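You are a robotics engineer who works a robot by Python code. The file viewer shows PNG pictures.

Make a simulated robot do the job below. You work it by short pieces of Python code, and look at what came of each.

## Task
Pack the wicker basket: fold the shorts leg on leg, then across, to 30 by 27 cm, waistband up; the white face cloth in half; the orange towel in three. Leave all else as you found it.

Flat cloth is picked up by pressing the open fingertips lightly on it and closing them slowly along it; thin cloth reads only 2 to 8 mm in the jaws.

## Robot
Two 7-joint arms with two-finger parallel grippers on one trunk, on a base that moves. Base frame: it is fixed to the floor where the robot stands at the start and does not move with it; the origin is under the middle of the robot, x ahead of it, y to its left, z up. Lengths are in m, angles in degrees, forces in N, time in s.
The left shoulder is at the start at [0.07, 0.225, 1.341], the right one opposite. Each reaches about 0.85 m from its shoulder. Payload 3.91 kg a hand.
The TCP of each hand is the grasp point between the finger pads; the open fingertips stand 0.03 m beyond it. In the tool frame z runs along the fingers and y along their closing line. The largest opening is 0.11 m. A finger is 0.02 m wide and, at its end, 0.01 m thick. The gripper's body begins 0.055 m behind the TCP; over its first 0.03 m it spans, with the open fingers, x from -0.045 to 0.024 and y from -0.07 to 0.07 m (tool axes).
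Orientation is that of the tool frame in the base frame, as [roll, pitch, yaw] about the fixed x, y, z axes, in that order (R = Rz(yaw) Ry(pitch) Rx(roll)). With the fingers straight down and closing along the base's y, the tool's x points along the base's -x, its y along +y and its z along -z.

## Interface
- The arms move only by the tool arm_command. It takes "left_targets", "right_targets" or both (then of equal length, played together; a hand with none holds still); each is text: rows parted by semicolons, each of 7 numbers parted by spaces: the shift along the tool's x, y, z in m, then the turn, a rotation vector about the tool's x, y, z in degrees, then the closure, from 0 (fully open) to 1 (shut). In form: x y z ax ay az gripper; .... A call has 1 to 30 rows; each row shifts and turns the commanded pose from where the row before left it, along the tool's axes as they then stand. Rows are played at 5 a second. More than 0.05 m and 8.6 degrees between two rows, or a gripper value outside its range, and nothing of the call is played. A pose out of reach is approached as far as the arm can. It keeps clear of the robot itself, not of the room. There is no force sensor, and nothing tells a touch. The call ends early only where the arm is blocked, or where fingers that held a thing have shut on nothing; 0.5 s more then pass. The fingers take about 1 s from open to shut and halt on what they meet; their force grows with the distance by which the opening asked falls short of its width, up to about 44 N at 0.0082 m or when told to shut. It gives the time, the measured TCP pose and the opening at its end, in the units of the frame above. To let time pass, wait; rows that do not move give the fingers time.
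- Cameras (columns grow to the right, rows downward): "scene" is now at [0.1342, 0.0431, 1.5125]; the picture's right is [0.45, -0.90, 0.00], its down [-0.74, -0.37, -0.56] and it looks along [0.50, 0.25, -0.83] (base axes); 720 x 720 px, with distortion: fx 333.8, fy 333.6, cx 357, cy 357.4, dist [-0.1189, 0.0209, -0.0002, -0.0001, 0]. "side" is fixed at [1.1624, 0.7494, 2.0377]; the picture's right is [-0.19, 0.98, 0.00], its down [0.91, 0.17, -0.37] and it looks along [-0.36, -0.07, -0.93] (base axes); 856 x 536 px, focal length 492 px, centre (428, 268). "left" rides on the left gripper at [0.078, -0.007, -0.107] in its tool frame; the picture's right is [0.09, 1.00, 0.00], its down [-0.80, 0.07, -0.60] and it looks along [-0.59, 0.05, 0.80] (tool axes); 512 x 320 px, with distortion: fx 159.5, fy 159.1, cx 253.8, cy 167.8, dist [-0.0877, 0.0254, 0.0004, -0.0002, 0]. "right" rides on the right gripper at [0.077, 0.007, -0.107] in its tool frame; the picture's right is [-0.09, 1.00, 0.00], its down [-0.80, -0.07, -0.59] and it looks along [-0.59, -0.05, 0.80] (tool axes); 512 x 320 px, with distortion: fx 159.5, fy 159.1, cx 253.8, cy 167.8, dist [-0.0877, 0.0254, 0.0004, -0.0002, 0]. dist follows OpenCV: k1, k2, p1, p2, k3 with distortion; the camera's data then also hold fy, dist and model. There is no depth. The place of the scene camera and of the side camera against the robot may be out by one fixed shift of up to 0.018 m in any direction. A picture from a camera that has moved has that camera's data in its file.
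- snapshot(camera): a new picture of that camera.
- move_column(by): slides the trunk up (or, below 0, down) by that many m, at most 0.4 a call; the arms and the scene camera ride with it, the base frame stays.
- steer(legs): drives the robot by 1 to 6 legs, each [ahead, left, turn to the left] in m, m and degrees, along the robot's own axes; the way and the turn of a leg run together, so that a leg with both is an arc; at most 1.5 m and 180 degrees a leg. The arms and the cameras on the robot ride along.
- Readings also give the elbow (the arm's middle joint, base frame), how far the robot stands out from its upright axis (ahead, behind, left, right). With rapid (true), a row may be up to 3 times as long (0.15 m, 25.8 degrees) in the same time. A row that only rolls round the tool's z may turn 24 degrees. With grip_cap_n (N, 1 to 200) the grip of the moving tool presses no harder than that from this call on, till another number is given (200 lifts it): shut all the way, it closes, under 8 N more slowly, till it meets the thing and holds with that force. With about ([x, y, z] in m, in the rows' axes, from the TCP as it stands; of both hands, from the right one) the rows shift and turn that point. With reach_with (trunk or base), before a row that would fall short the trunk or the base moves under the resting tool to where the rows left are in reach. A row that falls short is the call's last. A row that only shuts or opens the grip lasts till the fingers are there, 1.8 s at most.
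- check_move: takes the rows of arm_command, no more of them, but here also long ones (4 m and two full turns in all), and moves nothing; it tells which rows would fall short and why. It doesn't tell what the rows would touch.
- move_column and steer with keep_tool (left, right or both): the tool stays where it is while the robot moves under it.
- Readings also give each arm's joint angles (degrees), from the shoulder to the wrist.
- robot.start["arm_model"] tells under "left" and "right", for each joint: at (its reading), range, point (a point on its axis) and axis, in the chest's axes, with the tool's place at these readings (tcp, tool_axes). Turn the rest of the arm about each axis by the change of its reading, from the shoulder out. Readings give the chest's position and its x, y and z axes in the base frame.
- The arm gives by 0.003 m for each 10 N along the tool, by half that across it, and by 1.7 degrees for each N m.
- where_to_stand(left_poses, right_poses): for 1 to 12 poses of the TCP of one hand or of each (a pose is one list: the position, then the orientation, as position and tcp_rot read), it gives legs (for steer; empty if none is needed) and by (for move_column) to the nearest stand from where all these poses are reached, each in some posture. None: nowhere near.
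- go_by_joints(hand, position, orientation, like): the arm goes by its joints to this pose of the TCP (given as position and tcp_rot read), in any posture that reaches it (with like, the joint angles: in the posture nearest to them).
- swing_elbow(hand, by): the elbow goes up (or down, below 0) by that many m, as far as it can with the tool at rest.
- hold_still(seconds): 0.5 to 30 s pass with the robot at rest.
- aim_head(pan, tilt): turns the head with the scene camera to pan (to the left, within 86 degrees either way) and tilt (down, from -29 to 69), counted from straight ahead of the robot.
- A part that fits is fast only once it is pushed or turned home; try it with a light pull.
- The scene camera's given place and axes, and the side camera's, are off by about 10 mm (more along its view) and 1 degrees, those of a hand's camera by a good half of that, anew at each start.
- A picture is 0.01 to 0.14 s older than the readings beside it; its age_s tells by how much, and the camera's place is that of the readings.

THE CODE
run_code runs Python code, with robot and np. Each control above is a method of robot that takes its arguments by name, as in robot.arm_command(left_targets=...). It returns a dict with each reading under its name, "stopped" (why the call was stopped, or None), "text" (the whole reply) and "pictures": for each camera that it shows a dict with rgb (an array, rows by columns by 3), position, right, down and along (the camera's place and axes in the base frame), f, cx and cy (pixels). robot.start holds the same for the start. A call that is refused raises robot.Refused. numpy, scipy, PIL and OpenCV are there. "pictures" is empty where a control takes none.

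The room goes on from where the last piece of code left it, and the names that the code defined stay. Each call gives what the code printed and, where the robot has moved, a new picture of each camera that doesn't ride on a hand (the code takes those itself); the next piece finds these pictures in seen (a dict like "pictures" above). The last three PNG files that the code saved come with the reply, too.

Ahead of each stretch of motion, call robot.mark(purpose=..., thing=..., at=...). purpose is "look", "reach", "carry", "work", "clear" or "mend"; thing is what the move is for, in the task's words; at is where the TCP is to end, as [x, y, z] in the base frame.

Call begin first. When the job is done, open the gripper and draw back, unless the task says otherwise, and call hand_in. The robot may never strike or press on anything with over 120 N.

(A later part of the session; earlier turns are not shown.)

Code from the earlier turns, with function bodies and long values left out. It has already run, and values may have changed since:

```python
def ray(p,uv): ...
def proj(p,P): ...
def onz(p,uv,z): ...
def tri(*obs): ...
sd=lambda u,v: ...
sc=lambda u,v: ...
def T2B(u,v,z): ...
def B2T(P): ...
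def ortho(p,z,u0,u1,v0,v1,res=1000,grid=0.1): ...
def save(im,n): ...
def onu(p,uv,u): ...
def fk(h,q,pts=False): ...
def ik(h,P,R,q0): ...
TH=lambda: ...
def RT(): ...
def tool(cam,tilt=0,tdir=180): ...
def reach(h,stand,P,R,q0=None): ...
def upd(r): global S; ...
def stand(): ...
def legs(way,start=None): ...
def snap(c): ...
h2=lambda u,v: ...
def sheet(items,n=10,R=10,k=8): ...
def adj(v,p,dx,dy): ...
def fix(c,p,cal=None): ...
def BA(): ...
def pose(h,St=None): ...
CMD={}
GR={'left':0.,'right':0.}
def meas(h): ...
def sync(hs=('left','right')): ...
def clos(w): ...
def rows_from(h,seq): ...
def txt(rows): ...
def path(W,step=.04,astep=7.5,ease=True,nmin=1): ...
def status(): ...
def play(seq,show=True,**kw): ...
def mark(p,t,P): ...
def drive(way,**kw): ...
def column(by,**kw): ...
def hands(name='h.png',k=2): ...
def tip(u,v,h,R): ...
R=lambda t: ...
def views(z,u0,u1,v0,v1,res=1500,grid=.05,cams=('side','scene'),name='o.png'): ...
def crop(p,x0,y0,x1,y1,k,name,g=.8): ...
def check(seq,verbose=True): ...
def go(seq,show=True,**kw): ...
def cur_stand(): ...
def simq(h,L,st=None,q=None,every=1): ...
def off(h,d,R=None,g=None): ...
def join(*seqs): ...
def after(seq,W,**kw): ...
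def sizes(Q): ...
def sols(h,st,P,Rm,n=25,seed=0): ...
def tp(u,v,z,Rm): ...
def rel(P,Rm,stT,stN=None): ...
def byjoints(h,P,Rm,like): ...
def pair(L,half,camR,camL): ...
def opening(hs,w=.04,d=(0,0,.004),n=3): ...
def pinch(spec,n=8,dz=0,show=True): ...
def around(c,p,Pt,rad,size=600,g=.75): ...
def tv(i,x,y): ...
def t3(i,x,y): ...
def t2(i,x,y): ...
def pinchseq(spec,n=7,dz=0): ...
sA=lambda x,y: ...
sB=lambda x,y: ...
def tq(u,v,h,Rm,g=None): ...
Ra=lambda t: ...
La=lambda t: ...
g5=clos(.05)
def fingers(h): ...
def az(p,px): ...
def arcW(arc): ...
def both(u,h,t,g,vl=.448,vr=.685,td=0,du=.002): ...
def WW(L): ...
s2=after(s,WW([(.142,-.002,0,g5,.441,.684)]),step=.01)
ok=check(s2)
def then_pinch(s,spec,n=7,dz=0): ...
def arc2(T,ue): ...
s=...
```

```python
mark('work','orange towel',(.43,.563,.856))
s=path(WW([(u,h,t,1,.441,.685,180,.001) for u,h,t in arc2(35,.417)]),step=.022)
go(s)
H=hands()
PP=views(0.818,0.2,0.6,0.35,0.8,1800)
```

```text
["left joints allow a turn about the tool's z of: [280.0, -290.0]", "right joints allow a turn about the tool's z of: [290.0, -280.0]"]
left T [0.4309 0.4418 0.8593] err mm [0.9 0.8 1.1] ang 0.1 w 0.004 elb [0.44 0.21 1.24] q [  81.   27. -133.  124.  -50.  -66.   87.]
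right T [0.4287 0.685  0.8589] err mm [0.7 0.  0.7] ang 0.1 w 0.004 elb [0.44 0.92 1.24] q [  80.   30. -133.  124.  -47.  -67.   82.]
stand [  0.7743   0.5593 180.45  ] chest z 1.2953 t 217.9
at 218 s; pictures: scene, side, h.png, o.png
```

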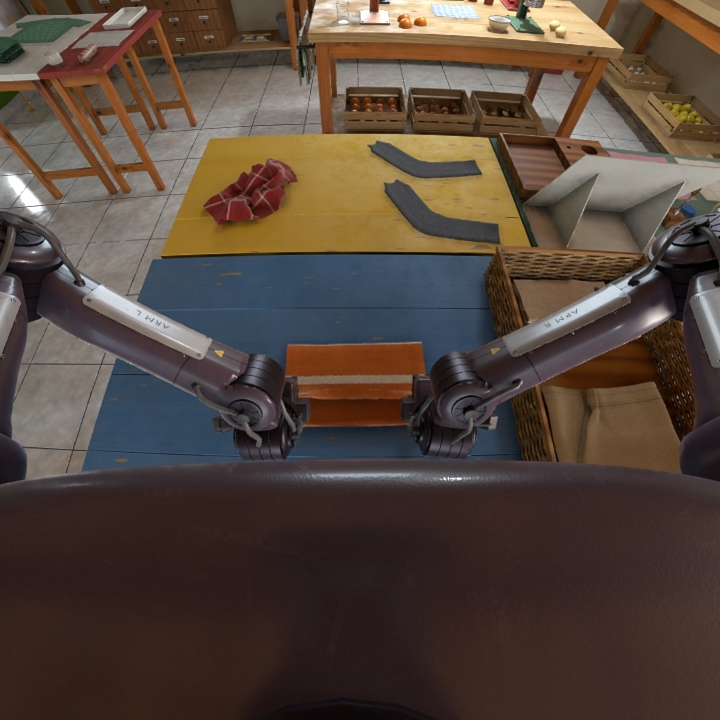

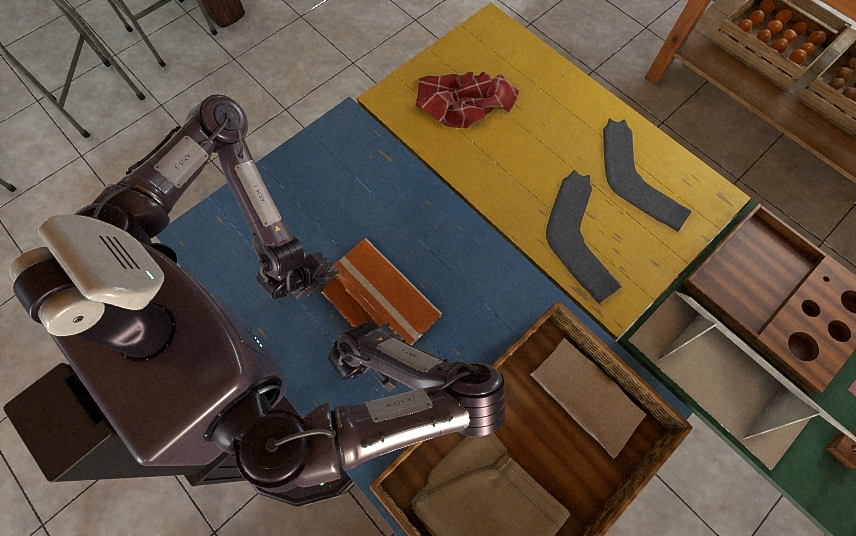

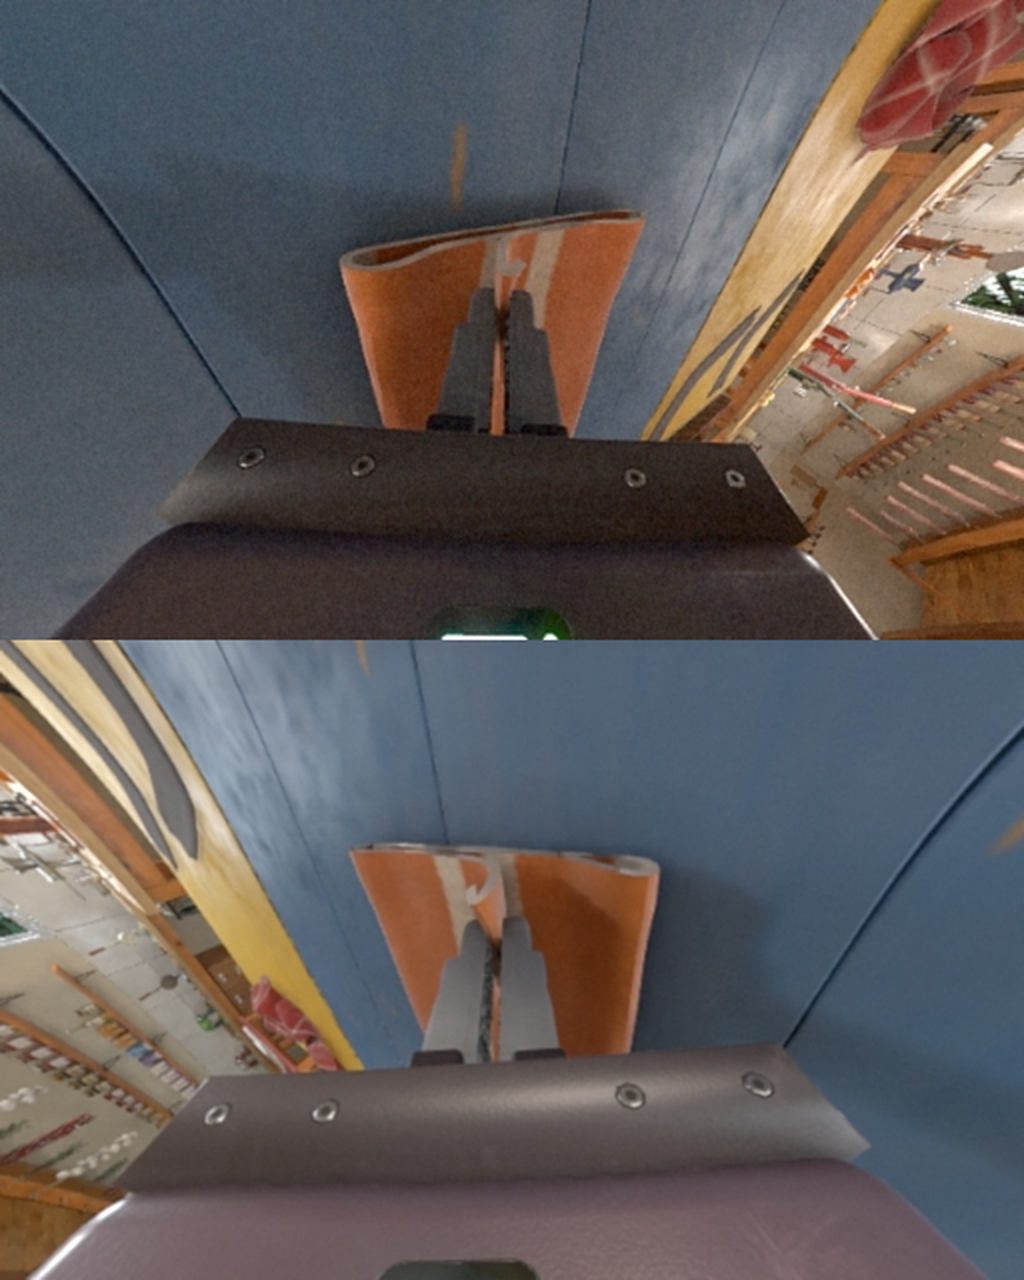

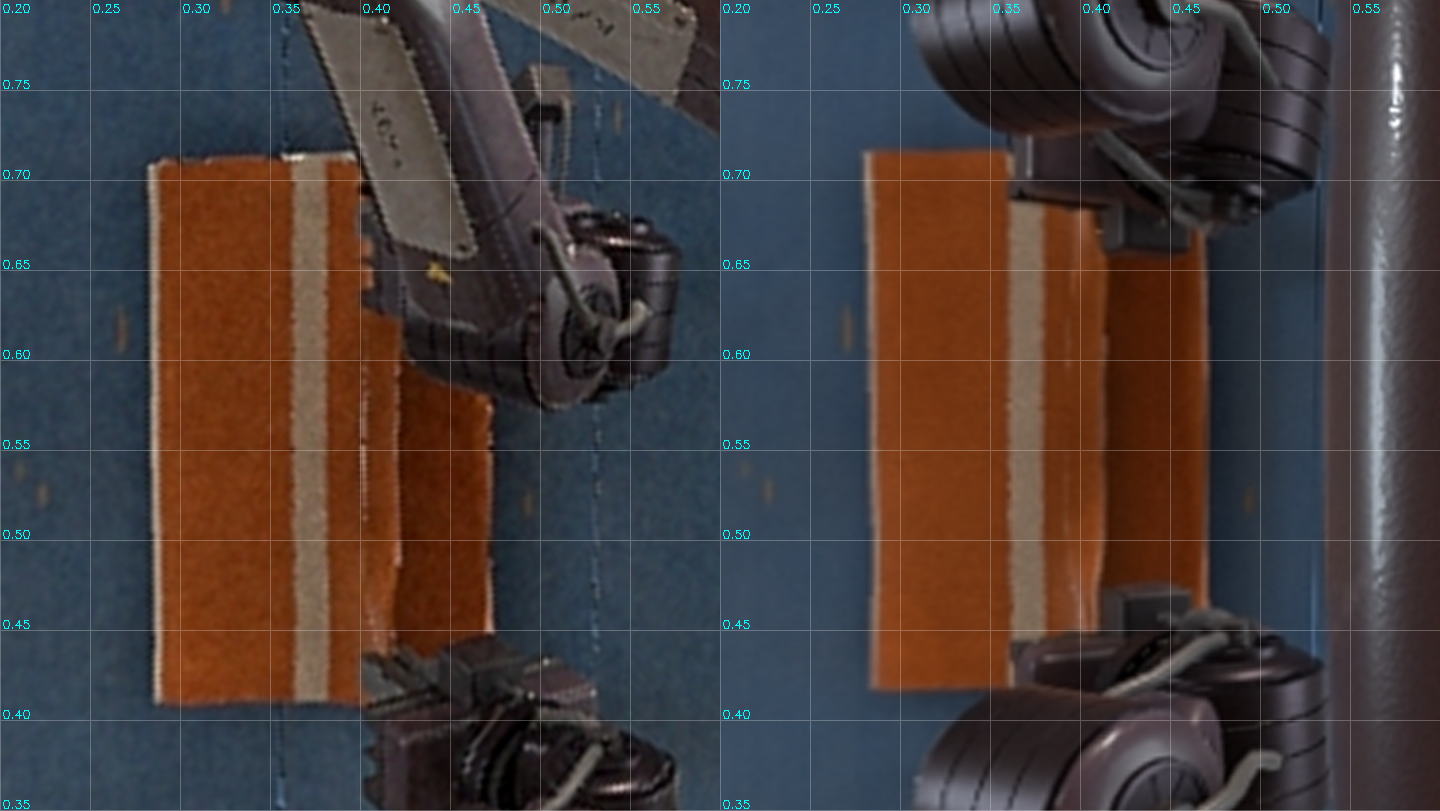

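```python
s=path(WW([(.430,.031,35,1,.442,.684,180,.001)]),step=.008,nmin=2)
play(s,show=False) if check(s,False) else None
mark('clear','orange towel',(.465,.563,.875))
s=path(WW([(.433,.030,33,clos(.012),.442,.684,180,.001),(.437,.032,29,clos(.03),.442,.684,180,.001),(.446,.036,21,clos(.055),.443,.683,180,.001),(.458,.048,10,clos(.06),.445,.681,180,.001)]),step=.01,astep=4,nmin=6)
go(s)
H=hands()
PP=views(0.820,0.2,0.6,0.35,0.8,1800)
```

```text
["left joints allow a turn about the tool's z of: [290.0, -290.0]", "right joints allow a turn about the tool's z of: [290.0, -290.0]"]
["left joints allow a turn about the tool's z of: [270.0, -90.0]", "right joints allow a turn about the tool's z of: [90.0, -270.0]"]
left T [0.4639 0.4458 0.8794] err mm [1.2 0.8 1.7] ang 0.3 w 0.0592 elb [0.45 0.19 1.26] q [  83.   33. -120.  126.  -64.  -34.   88.]
right T [0.4622 0.681  0.879 ] err mm [ 1.5 -0.   1.3] ang 0.3 w 0.0592 elb [0.46 0.95 1.24] q [  80.   36. -117.  126.  -66.  -36.   86.]
stand [  0.7743   0.5593 180.45  ] chest z 1.2959 t 221.1
at 221 s; pictures: scene, side, h.png, o.png
```

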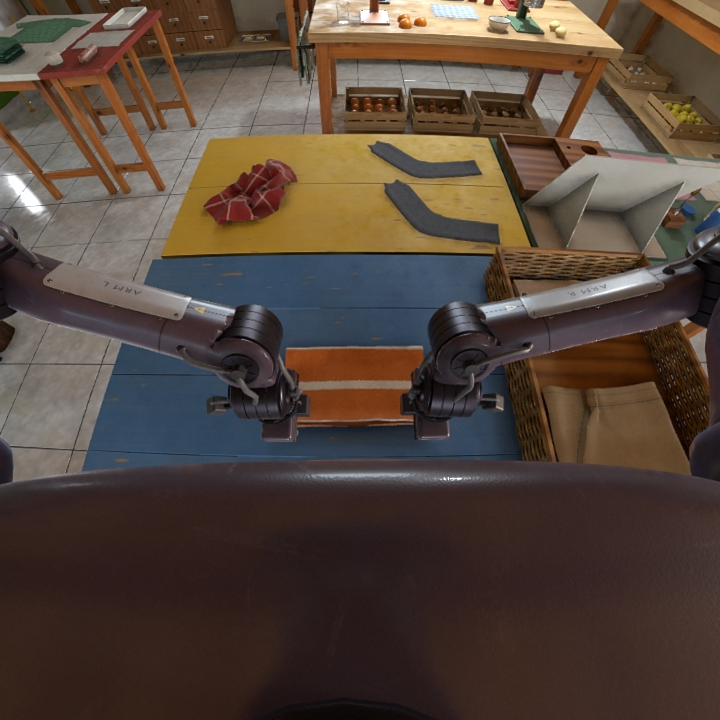

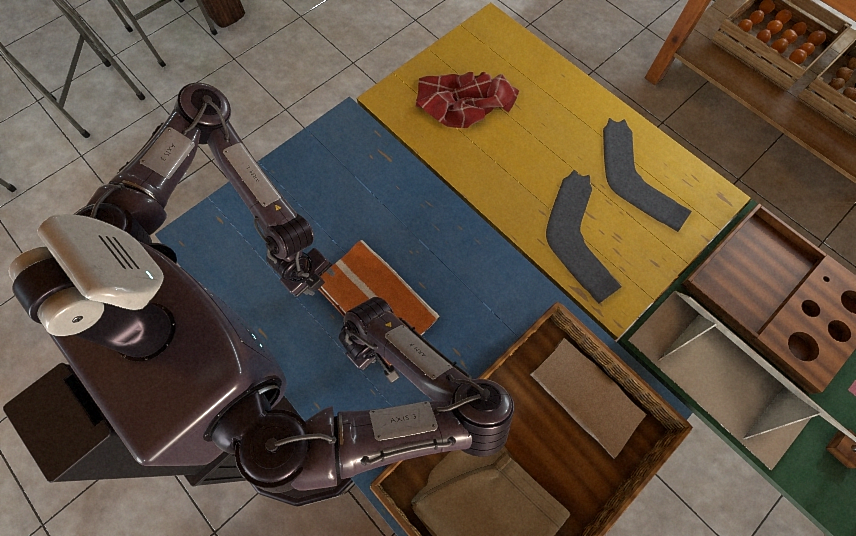

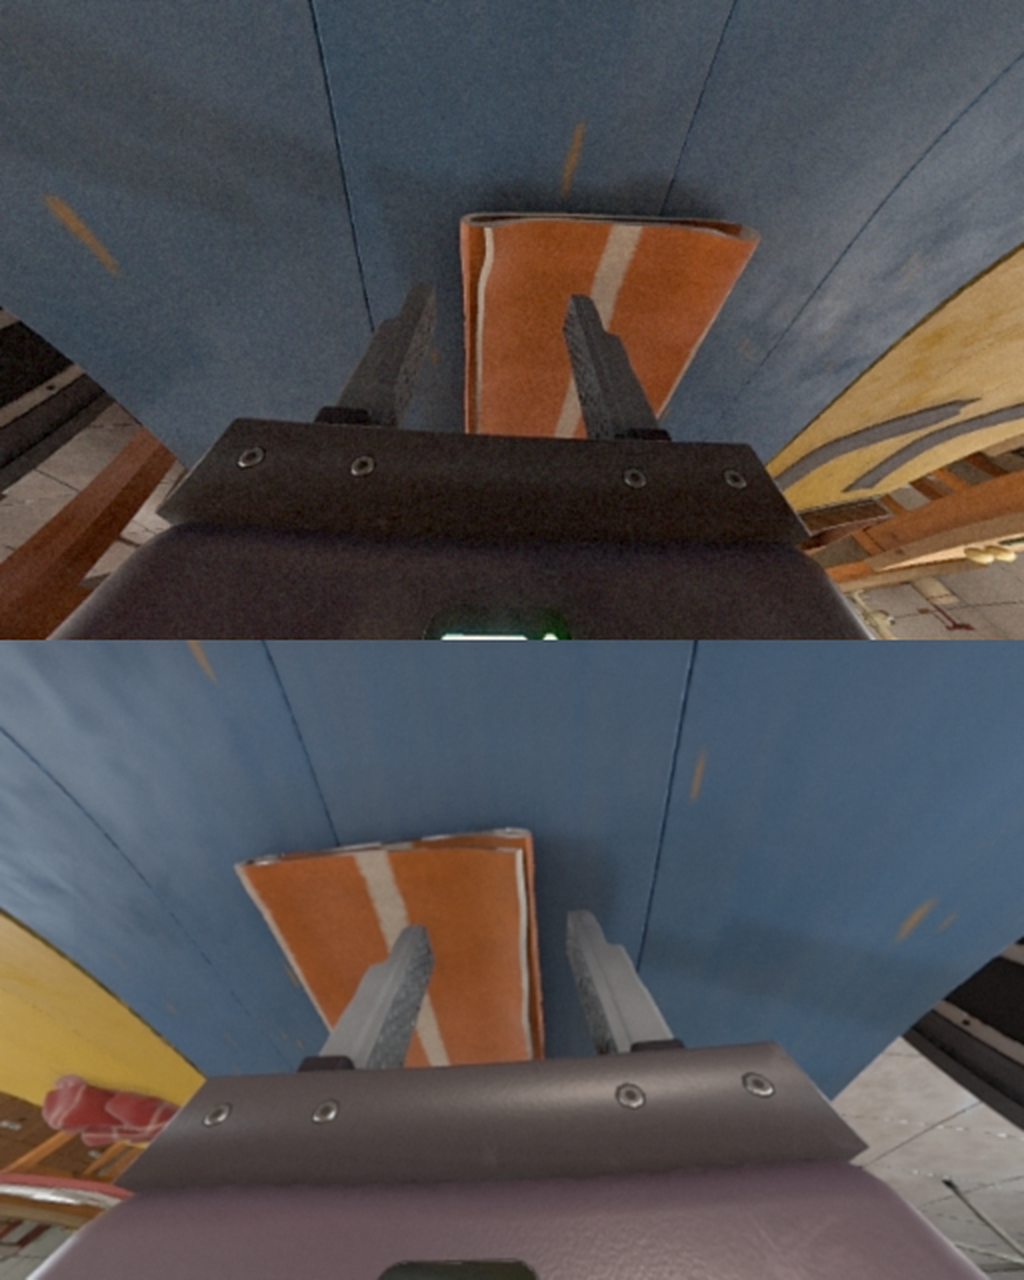

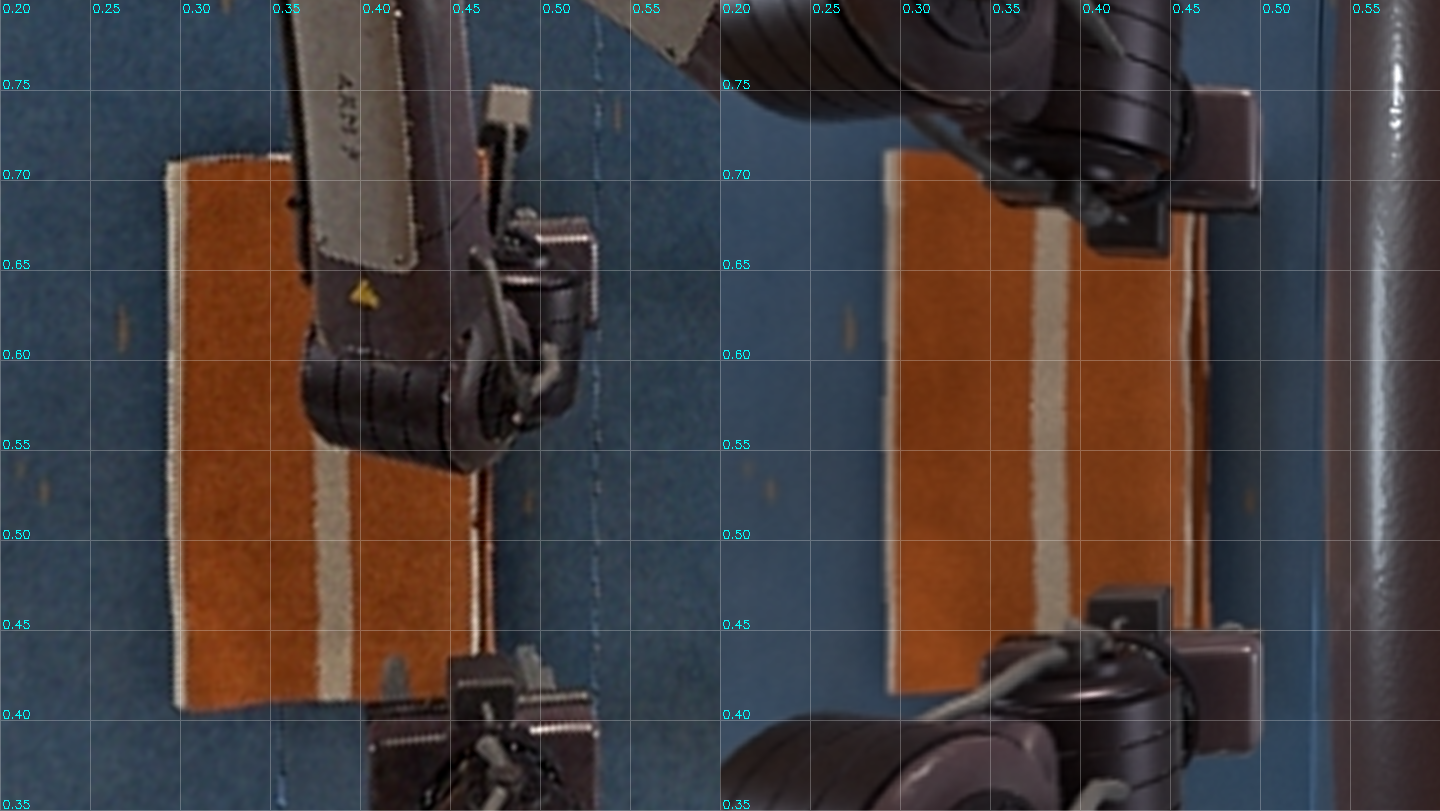

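```python
PP=views(0.818,0.03,0.73,0.85,1.35,1300)
save(crop(PP['side'],360,290,710,536,4,None),'s.png')
```

```text
at 221 s; pictures: o.png, s.png
```

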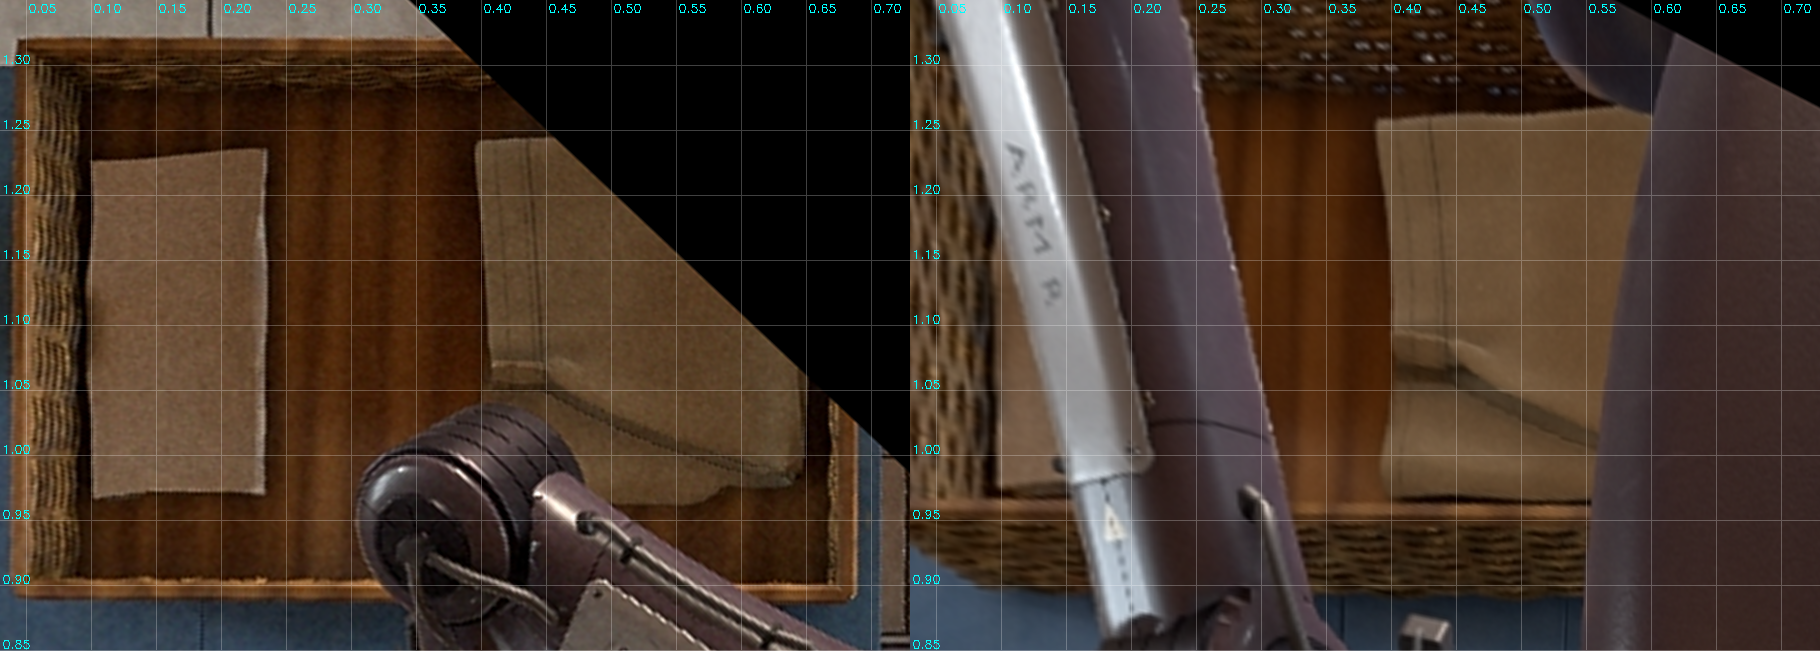

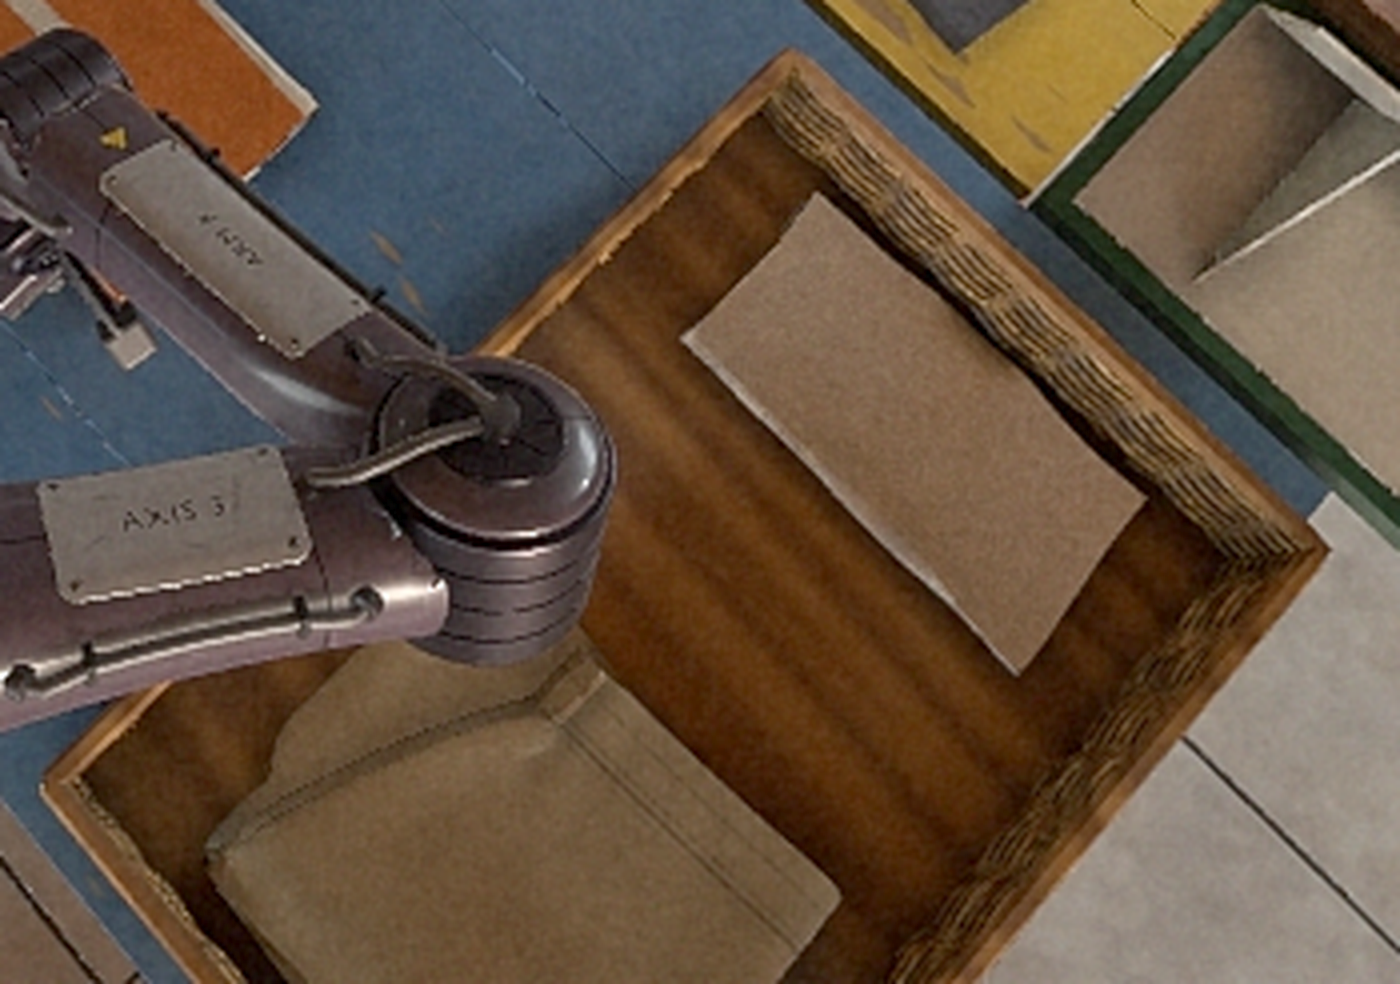

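```python
g6=clos(.06)
mark('reach','orange towel',(.426,.562,.834))
s=path(WW([(.449,.025,7,g6,.450,.674,180,.001),(.447,.002,6,g6,.451,.673,180,.001)]),step=.014)
go(then_pinch(s,{'left':(-.021,0),'right':(-.021,0)},n=8,dz=0))
H=hands()
```

```text
["left joints allow a turn about the tool's z of: [260.0, -100.0]", "right joints allow a turn about the tool's z of: [110.0, -260.0]"]
left T [0.4329 0.454  0.8375] err mm [3.7 3.  5.6] ang 0.5 w 0.0088 elb [0.44 0.2  1.24] q [  80.   30. -121.  112.  -58.  -26.   78.]
right T [0.4296 0.6704 0.8401] err mm [ 2.4 -2.6  8.2] ang 0.4 w 0.008 elb [0.45 0.93 1.23] q [  77.   33. -117.  112.  -60.  -28.   76.]
stand [  0.7744   0.5593 180.45  ] chest z 1.2958 t 224.3
at 224 s; pictures: scene, side, h.png
```

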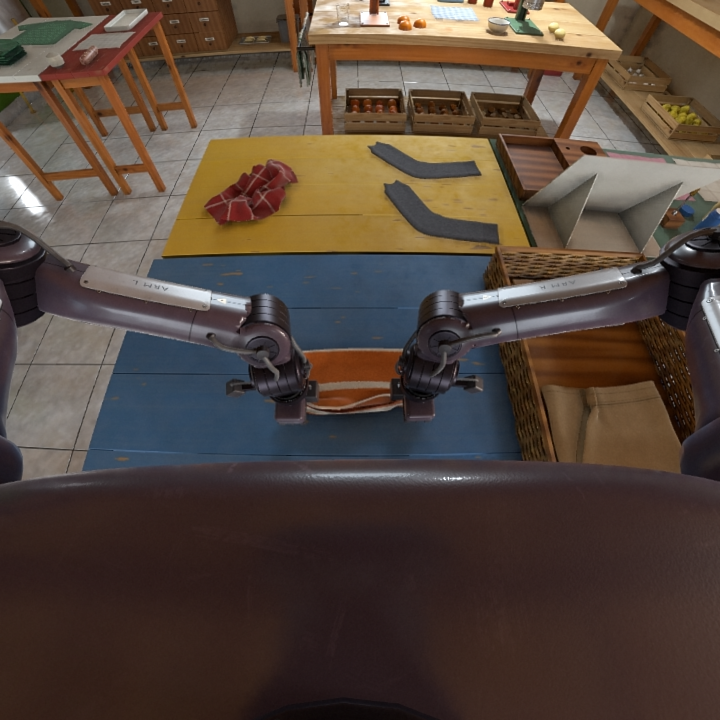

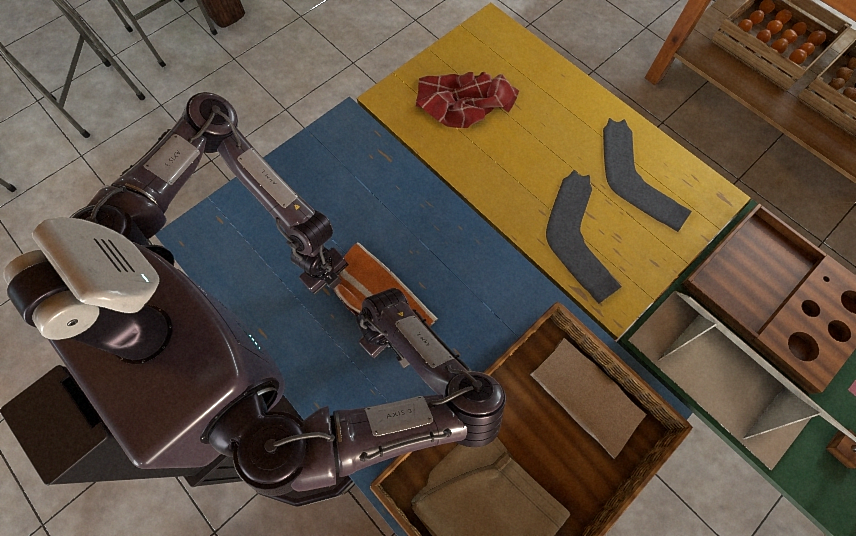

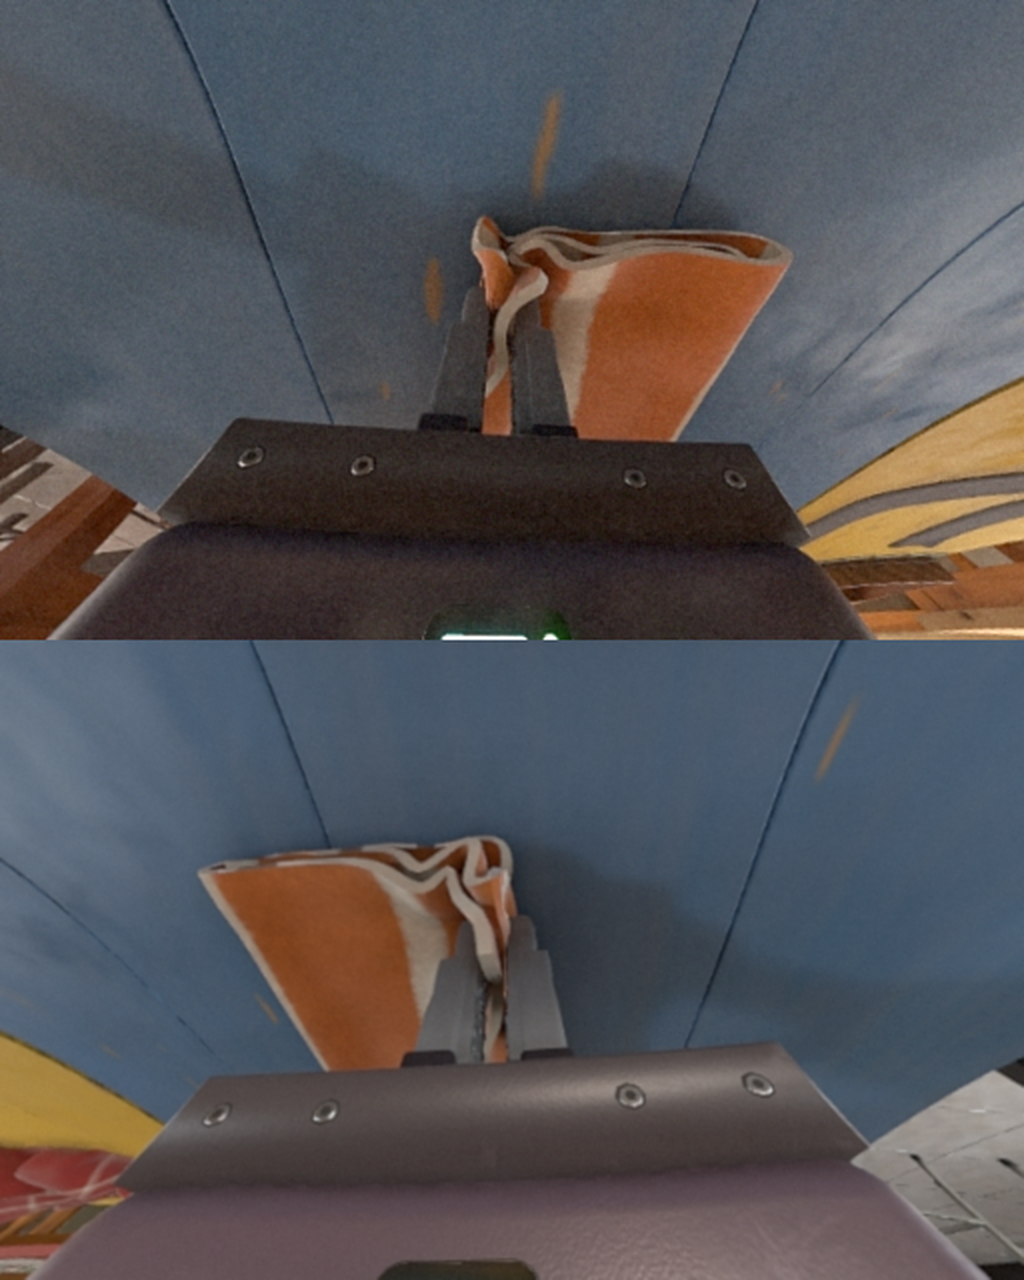

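```python
vc=1.095;hf=.111
lay=[(.25,.27,0),(.215,.16,0),(.225,.135,3),(.27,.105,12),(.32,.065,20),(.345,.036,24),(.375,.06,10),(.38,.2,0)]
for st in [(.85,.95,173,1.295),(.83,.96,173,1.295),(.84,.97,170,1.295)]:
    print(st)
    for h,sg,cam in(('left',-1,-90),('right',1,90)):
        simq(h,[tq(u,vc+sg*hf,hh,tool(cam,t,180)) for u,hh,t in lay],st)
```

```text
(0.85, 0.95, 173, 1.295)
   [0.25  0.984 1.1  ] [ 108.   -1. -117.   50.  -81.   32.   56.] e 0.000 0.0 elb [0.47 0.8  1.38]
   [0.215 0.984 0.99 ] [  94.  -11. -134.   30.  -68.   40.   55.] e 0.000 0.0 elb [0.48 0.84 1.31]
   [0.226 0.984 0.965] [  95.   -5. -128.   43.  -64.   28.   61.] e 0.000 0.0 elb [0.47 0.81 1.31]
   [0.274 0.984 0.935] [  97.    5. -124.   71.  -57.    5.   76.] e 0.000 0.0 elb [0.46 0.76 1.32]
   [0.327 0.984 0.894] [  94.    7. -126.   86.  -53.  -13.   86.] e 0.000 0.0 elb [0.46 0.75 1.31]
   [0.354 0.984 0.864] [  91.    5. -129.   89.  -52.  -22.   91.] e 0.000 0.0 elb [0.46 0.76 1.29]
   [0.379 0.984 0.89 ] [  94.    9. -124.   90.  -57.   -6.   88.] e 0.000 0.0 elb [0.46 0.75 1.31]
   [0.38  0.984 1.03 ] [ 108.   13. -113.   93.  -70.   16.   86.] e 0.000 0.0 elb [0.47 0.72 1.38]
   [0.25  1.206 1.1  ] [ 109.   13. -122.   50.  -81.   32.   28.] e 0.000 0.0 elb [0.54 1.27 1.38]
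   [0.215 1.206 0.99 ] [  94.    1. -137.   30.  -67.   42.   29.] e 0.000 0.0 elb [0.51 1.21 1.3 ]
   [0.226 1.206 0.965] [  96.    9. -130.   45.  -62.   29.   35.] e 0.000 0.0 elb [0.52 1.25 1.31]
   [0.274 1.206 0.935] [  98.   26. -126.   75.  -51.    7.   46.] e 0.000 0.0 elb [0.55 1.33 1.32]
   [0.327 1.206 0.894] [  96.   35. -129.   93.  -41.  -12.   49.] e 0.000 0.0 elb [0.58 1.37 1.31]
   [0.354 1.206 0.864] [  93.   38. -132.   98.  -34.  -21.   48.] e 0.000 0.0 elb [0.59 1.39 1.29]
   [0.379 1.206 0.89 ] [  98.   36. -130.   97.  -48.   -5.   52.] e 0.000 0.0 elb [0.58 1.38 1.32]
   [0.38  1.206 1.03 ] [ 114.   36. -124.   98.  -68.   16.   53.] e 0.000 0.0 elb [0.6  1.37 1.39]
(0.83, 0.96, 173, 1.295)
   [0.25  0.984 1.1  ] [ 109.    5. -113.   60.  -81.   27.   61.] e 0.000 0.0 elb [0.45 0.77 1.39]
   [0.215 0.984 0.99 ] [  96.   -2. -122.   44.  -71.   27.   56.] e 0.000 0.0 elb [0.44 0.81 1.32]
   [0.226 0.984 0.965] [  95.    2. -120.   53.  -67.   19.   62.] e 0.000 0.0 elb [0.44 0.79 1.31]
   [0.274 0.984 0.935] [  95.   10. -119.   77.  -61.   -1.   75.] e 0.000 0.0 elb [0.44 0.75 1.31]
   [0.327 0.984 0.894] [  92.   11. -122.   90.  -57.  -18.   86.] e 0.000 0.0 elb [0.44 0.74 1.3 ]
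   [0.354 0.984 0.864] [  88.   10. -125.   93.  -55.  -27.   90.] e 0.000 0.0 elb [0.44 0.75 1.28]
   [0.379 0.984 0.89 ] [  91.   13. -119.   94.  -61.  -11.   88.] e 0.000 0.0 elb [0.44 0.74 1.29]
   [0.38  0.984 1.03 ] [ 104.   17. -108.   98.  -75.   12.   87.] e 0.000 0.0 elb [0.45 0.71 1.36]
   [0.25  1.206 1.1  ] [ 110.   17. -118.   60.  -81.   27.   33.] e 0.000 0.0 elb [0.53 1.3  1.39]
   [0.215 1.206 0.99 ] [  96.    8. -125.   42.  -71.   29.   30.] e 0.000 0.0 elb [0.5  1.25 1.32]
   [0.226 1.206 0.965] [  96.   14. -122.   53.  -66.   21.   36.] e 0.000 0.0 elb [0.51 1.29 1.31]
   [0.274 1.206 0.935] [  96.   29. -120.   81.  -55.    1.   46.] e 0.000 0.0 elb [0.54 1.36 1.31]
   [0.327 1.206 0.894] [  93.   38. -124.   97.  -45.  -16.   48.] e 0.000 0.0 elb [0.57 1.4  1.3 ]
   [0.354 1.206 0.864] [  90.   41. -127.  101.  -37.  -25.   46.] e 0.000 0.0 elb [0.58 1.41 1.28]
   [0.379 1.206 0.89 ] [  94.   39. -125.  101.  -52.  -10.   52.] e 0.000 0.0 elb [0.57 1.4  1.3 ]
   [0.38  1.206 1.03 ] [ 110.   39. -117.  102.  -73.   12.   54.] e 0.000 0.0 elb [0.58 1.4  1.37]
(0.84, 0.97, 170, 1.295)
   [0.25  0.984 1.1  ] [ 110.   11. -114.   63.  -81.   26.   61.] e 0.000 0.0 elb [0.45 0.77 1.39]
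   [0.215 0.984 0.99 ] [  97.    4. -121.   48.  -71.   25.   56.] e 0.000 0.0 elb [0.44 0.81 1.32]
   [0.226 0.984 0.965] [  96.    8. -119.   57.  -67.   18.   61.] e 0.000 0.0 elb [0.44 0.79 1.32]
   [0.274 0.984 0.935] [  95.   16. -119.   80.  -61.   -2.   75.] e 0.000 0.0 elb [0.44 0.75 1.31]
   [0.327 0.984 0.894] [  92.   17. -122.   93.  -57.  -19.   85.] e 0.000 0.0 elb [0.44 0.74 1.3 ]
   [0.354 0.984 0.864] [  88.   16. -125.   96.  -55.  -29.   89.] e 0.000 0.0 elb [0.44 0.75 1.28]
   [0.379 0.984 0.89 ] [  91.   19. -119.   96.  -60.  -12.   87.] e 0.000 0.0 elb [0.44 0.74 1.29]
   [0.38  0.984 1.03 ] [ 105.   23. -109.  100.  -75.   11.   86.] e 0.000 0.0 elb [0.45 0.71 1.36]
   [0.25  1.206 1.1  ] [ 108.    7. -121.   49.  -81.   32.   30.] e 0.000 0.0 elb [0.53 1.28 1.38]
   [0.215 1.206 0.99 ] [  94.   -5. -138.   29.  -66.   44.   31.] e 0.000 0.0 elb [0.51 1.22 1.3 ]
   [0.226 1.206 0.965] [  96.    3. -130.   44.  -61.   30.   38.] e 0.000 0.0 elb [0.52 1.26 1.31]
   [0.274 1.206 0.935] [  99.   19. -127.   75.  -51.    7.   49.] e 0.000 0.0 elb [0.55 1.34 1.33]
   [0.327 1.206 0.894] [  96.   28. -130.   92.  -41.  -12.   53.] e 0.000 0.0 elb [0.57 1.38 1.31]
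   [0.354 1.206 0.864] [  93.   31. -133.   97.  -35.  -21.   52.] e 0.000 0.0 elb [0.58 1.39 1.3 ]
   [0.379 1.206 0.89 ] [  98.   29. -130.   96.  -48.   -5.   56.] e 0.000 0.0 elb [0.57 1.38 1.32]
   [0.38  1.206 1.03 ] [ 114.   29. -123.   98.  -67.   18.   56.] e 0.000 0.0 elb [0.59 1.38 1.39]
at 224 s; pictures: none, as the robot has not moved
```

```python
stT=(.83,.95,175,1.2958)
mark('carry','orange towel',(.345,1.095,.865))
W=WW([(.422,.025,5,1,.451,.673,180,.001),(.395,.078,3,1,.451,.673,180,.001),(.345,.13,0,1,.451,.673,180,.001),(.305,.175,0,1,.456,.678,180,.001)])
for h,sg,cam in(('left',-1,-90),('right',1,90)):
    P,Rm,_=tq(.265,vc+sg*hf,.285,tool(cam));P,Rm=rel(P,Rm,stT);print(P);W[h].append((P,Rm,1))
go(path(W,step=.028))
H=hands()
```

```text
[0.2088 0.5394 1.115 ]
[0.1877 0.7604 1.115 ]
["left joints allow a turn about the tool's z of: [260.0, -110.0]", "right joints allow a turn about the tool's z of: [130.0, -220.0]"]
left T [0.211  0.5412 1.1162] err mm [2.2 1.7 1.2] ang 0.4 w 0.0084 elb [0.44 0.34 1.43] q [ 118.    2. -121.   69.  -72.   36.   70.]
right T [0.19   0.7605 1.115 ] err mm [2.3 0.1 0. ] ang 0.2 w 0.0076 elb [0.45 0.89 1.43] q [ 121.   24. -128.   76.  -74.   32.   42.]
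stand [  0.7743   0.5593 180.45  ] chest z 1.2956 t 228.6
at 229 s; pictures: scene, side, h.png
```

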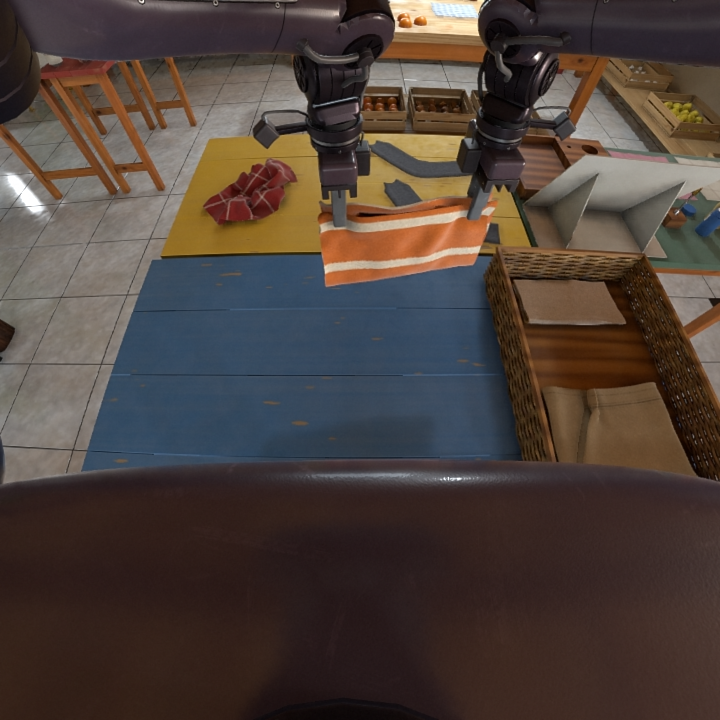

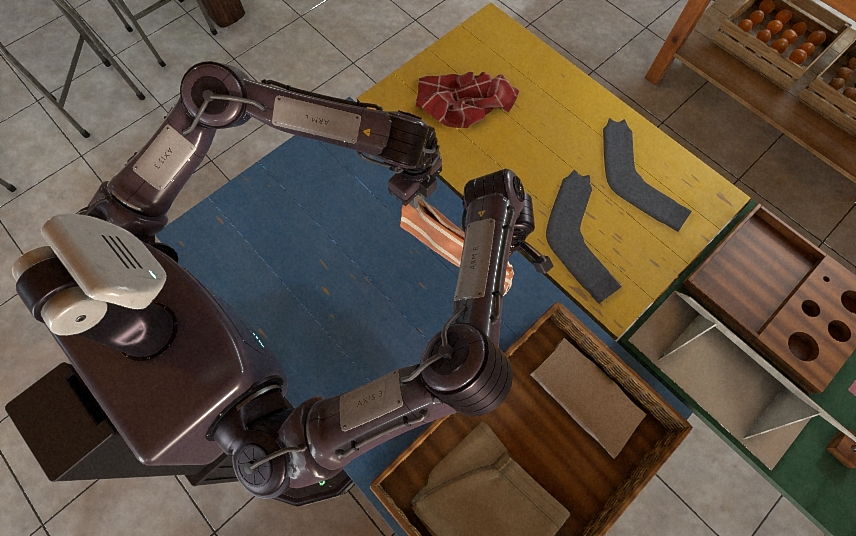

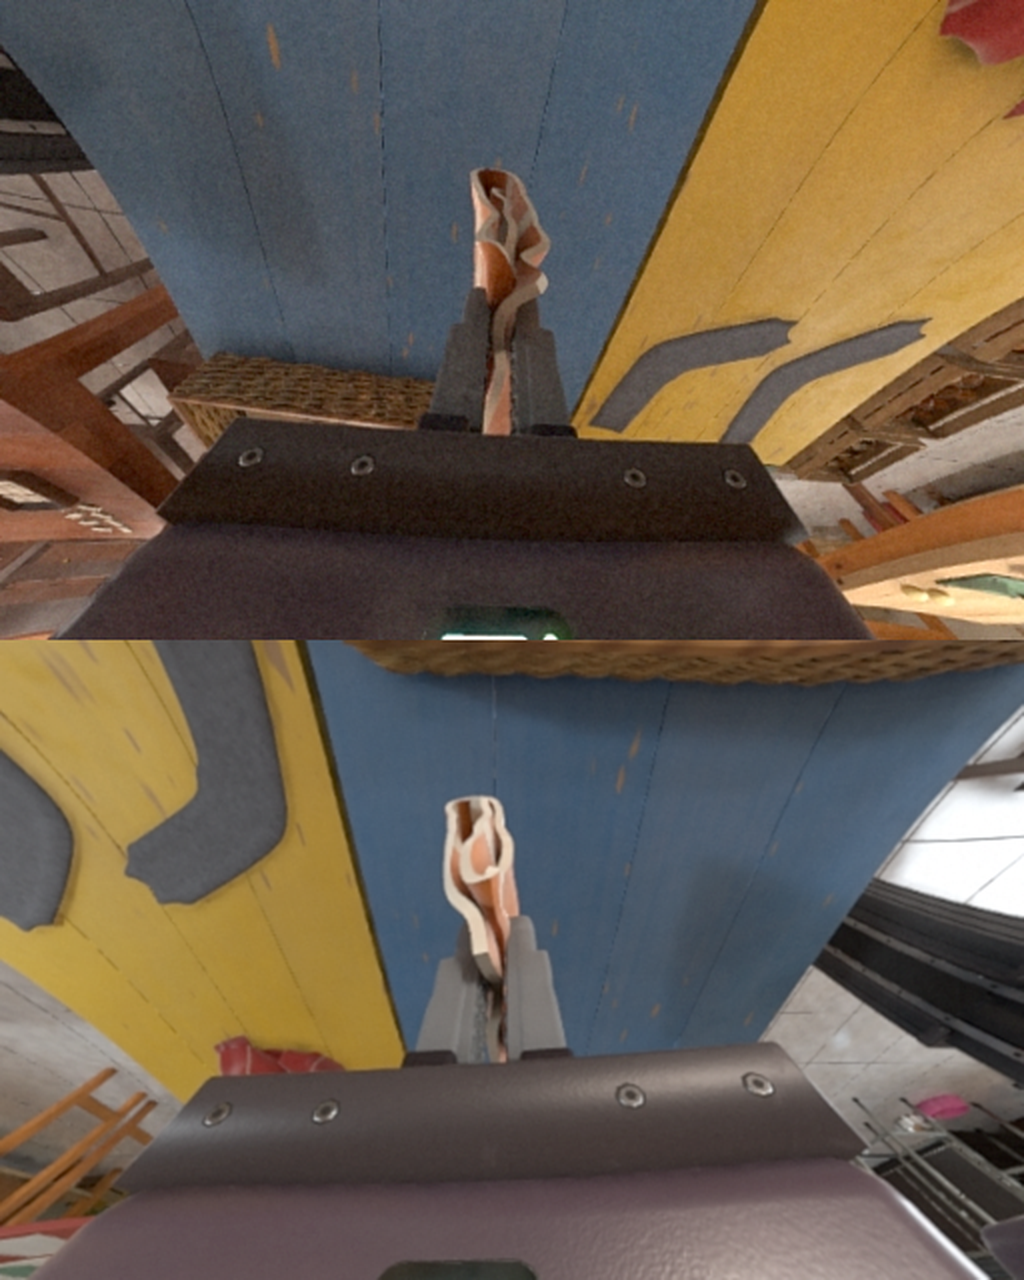

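```python
drive([(.83,.95,175)])
status()
H=hands()
PP=views(0.818,0.03,0.73,0.85,1.35,1300)
```

```text
drive [  0.8288   0.9495 175.35  ] []
left T [0.2653 0.9802 1.1162] err mm [0. 0. 0.] ang 0.0 w 0.0084 elb [0.47 0.76 1.43] q [ 118.    2. -121.   70.  -72.   36.   71.]
right T [0.2642 1.2008 1.1148] err mm [0. 0. 0.] ang 0.0 w 0.0076 elb [0.54 1.31 1.43] q [ 121.   24. -127.   76.  -74.   32.   42.]
stand [  0.8288   0.9495 175.35  ] chest z 1.2956 t 232.4
at 234 s; pictures: scene, side, h.png, o.png
```

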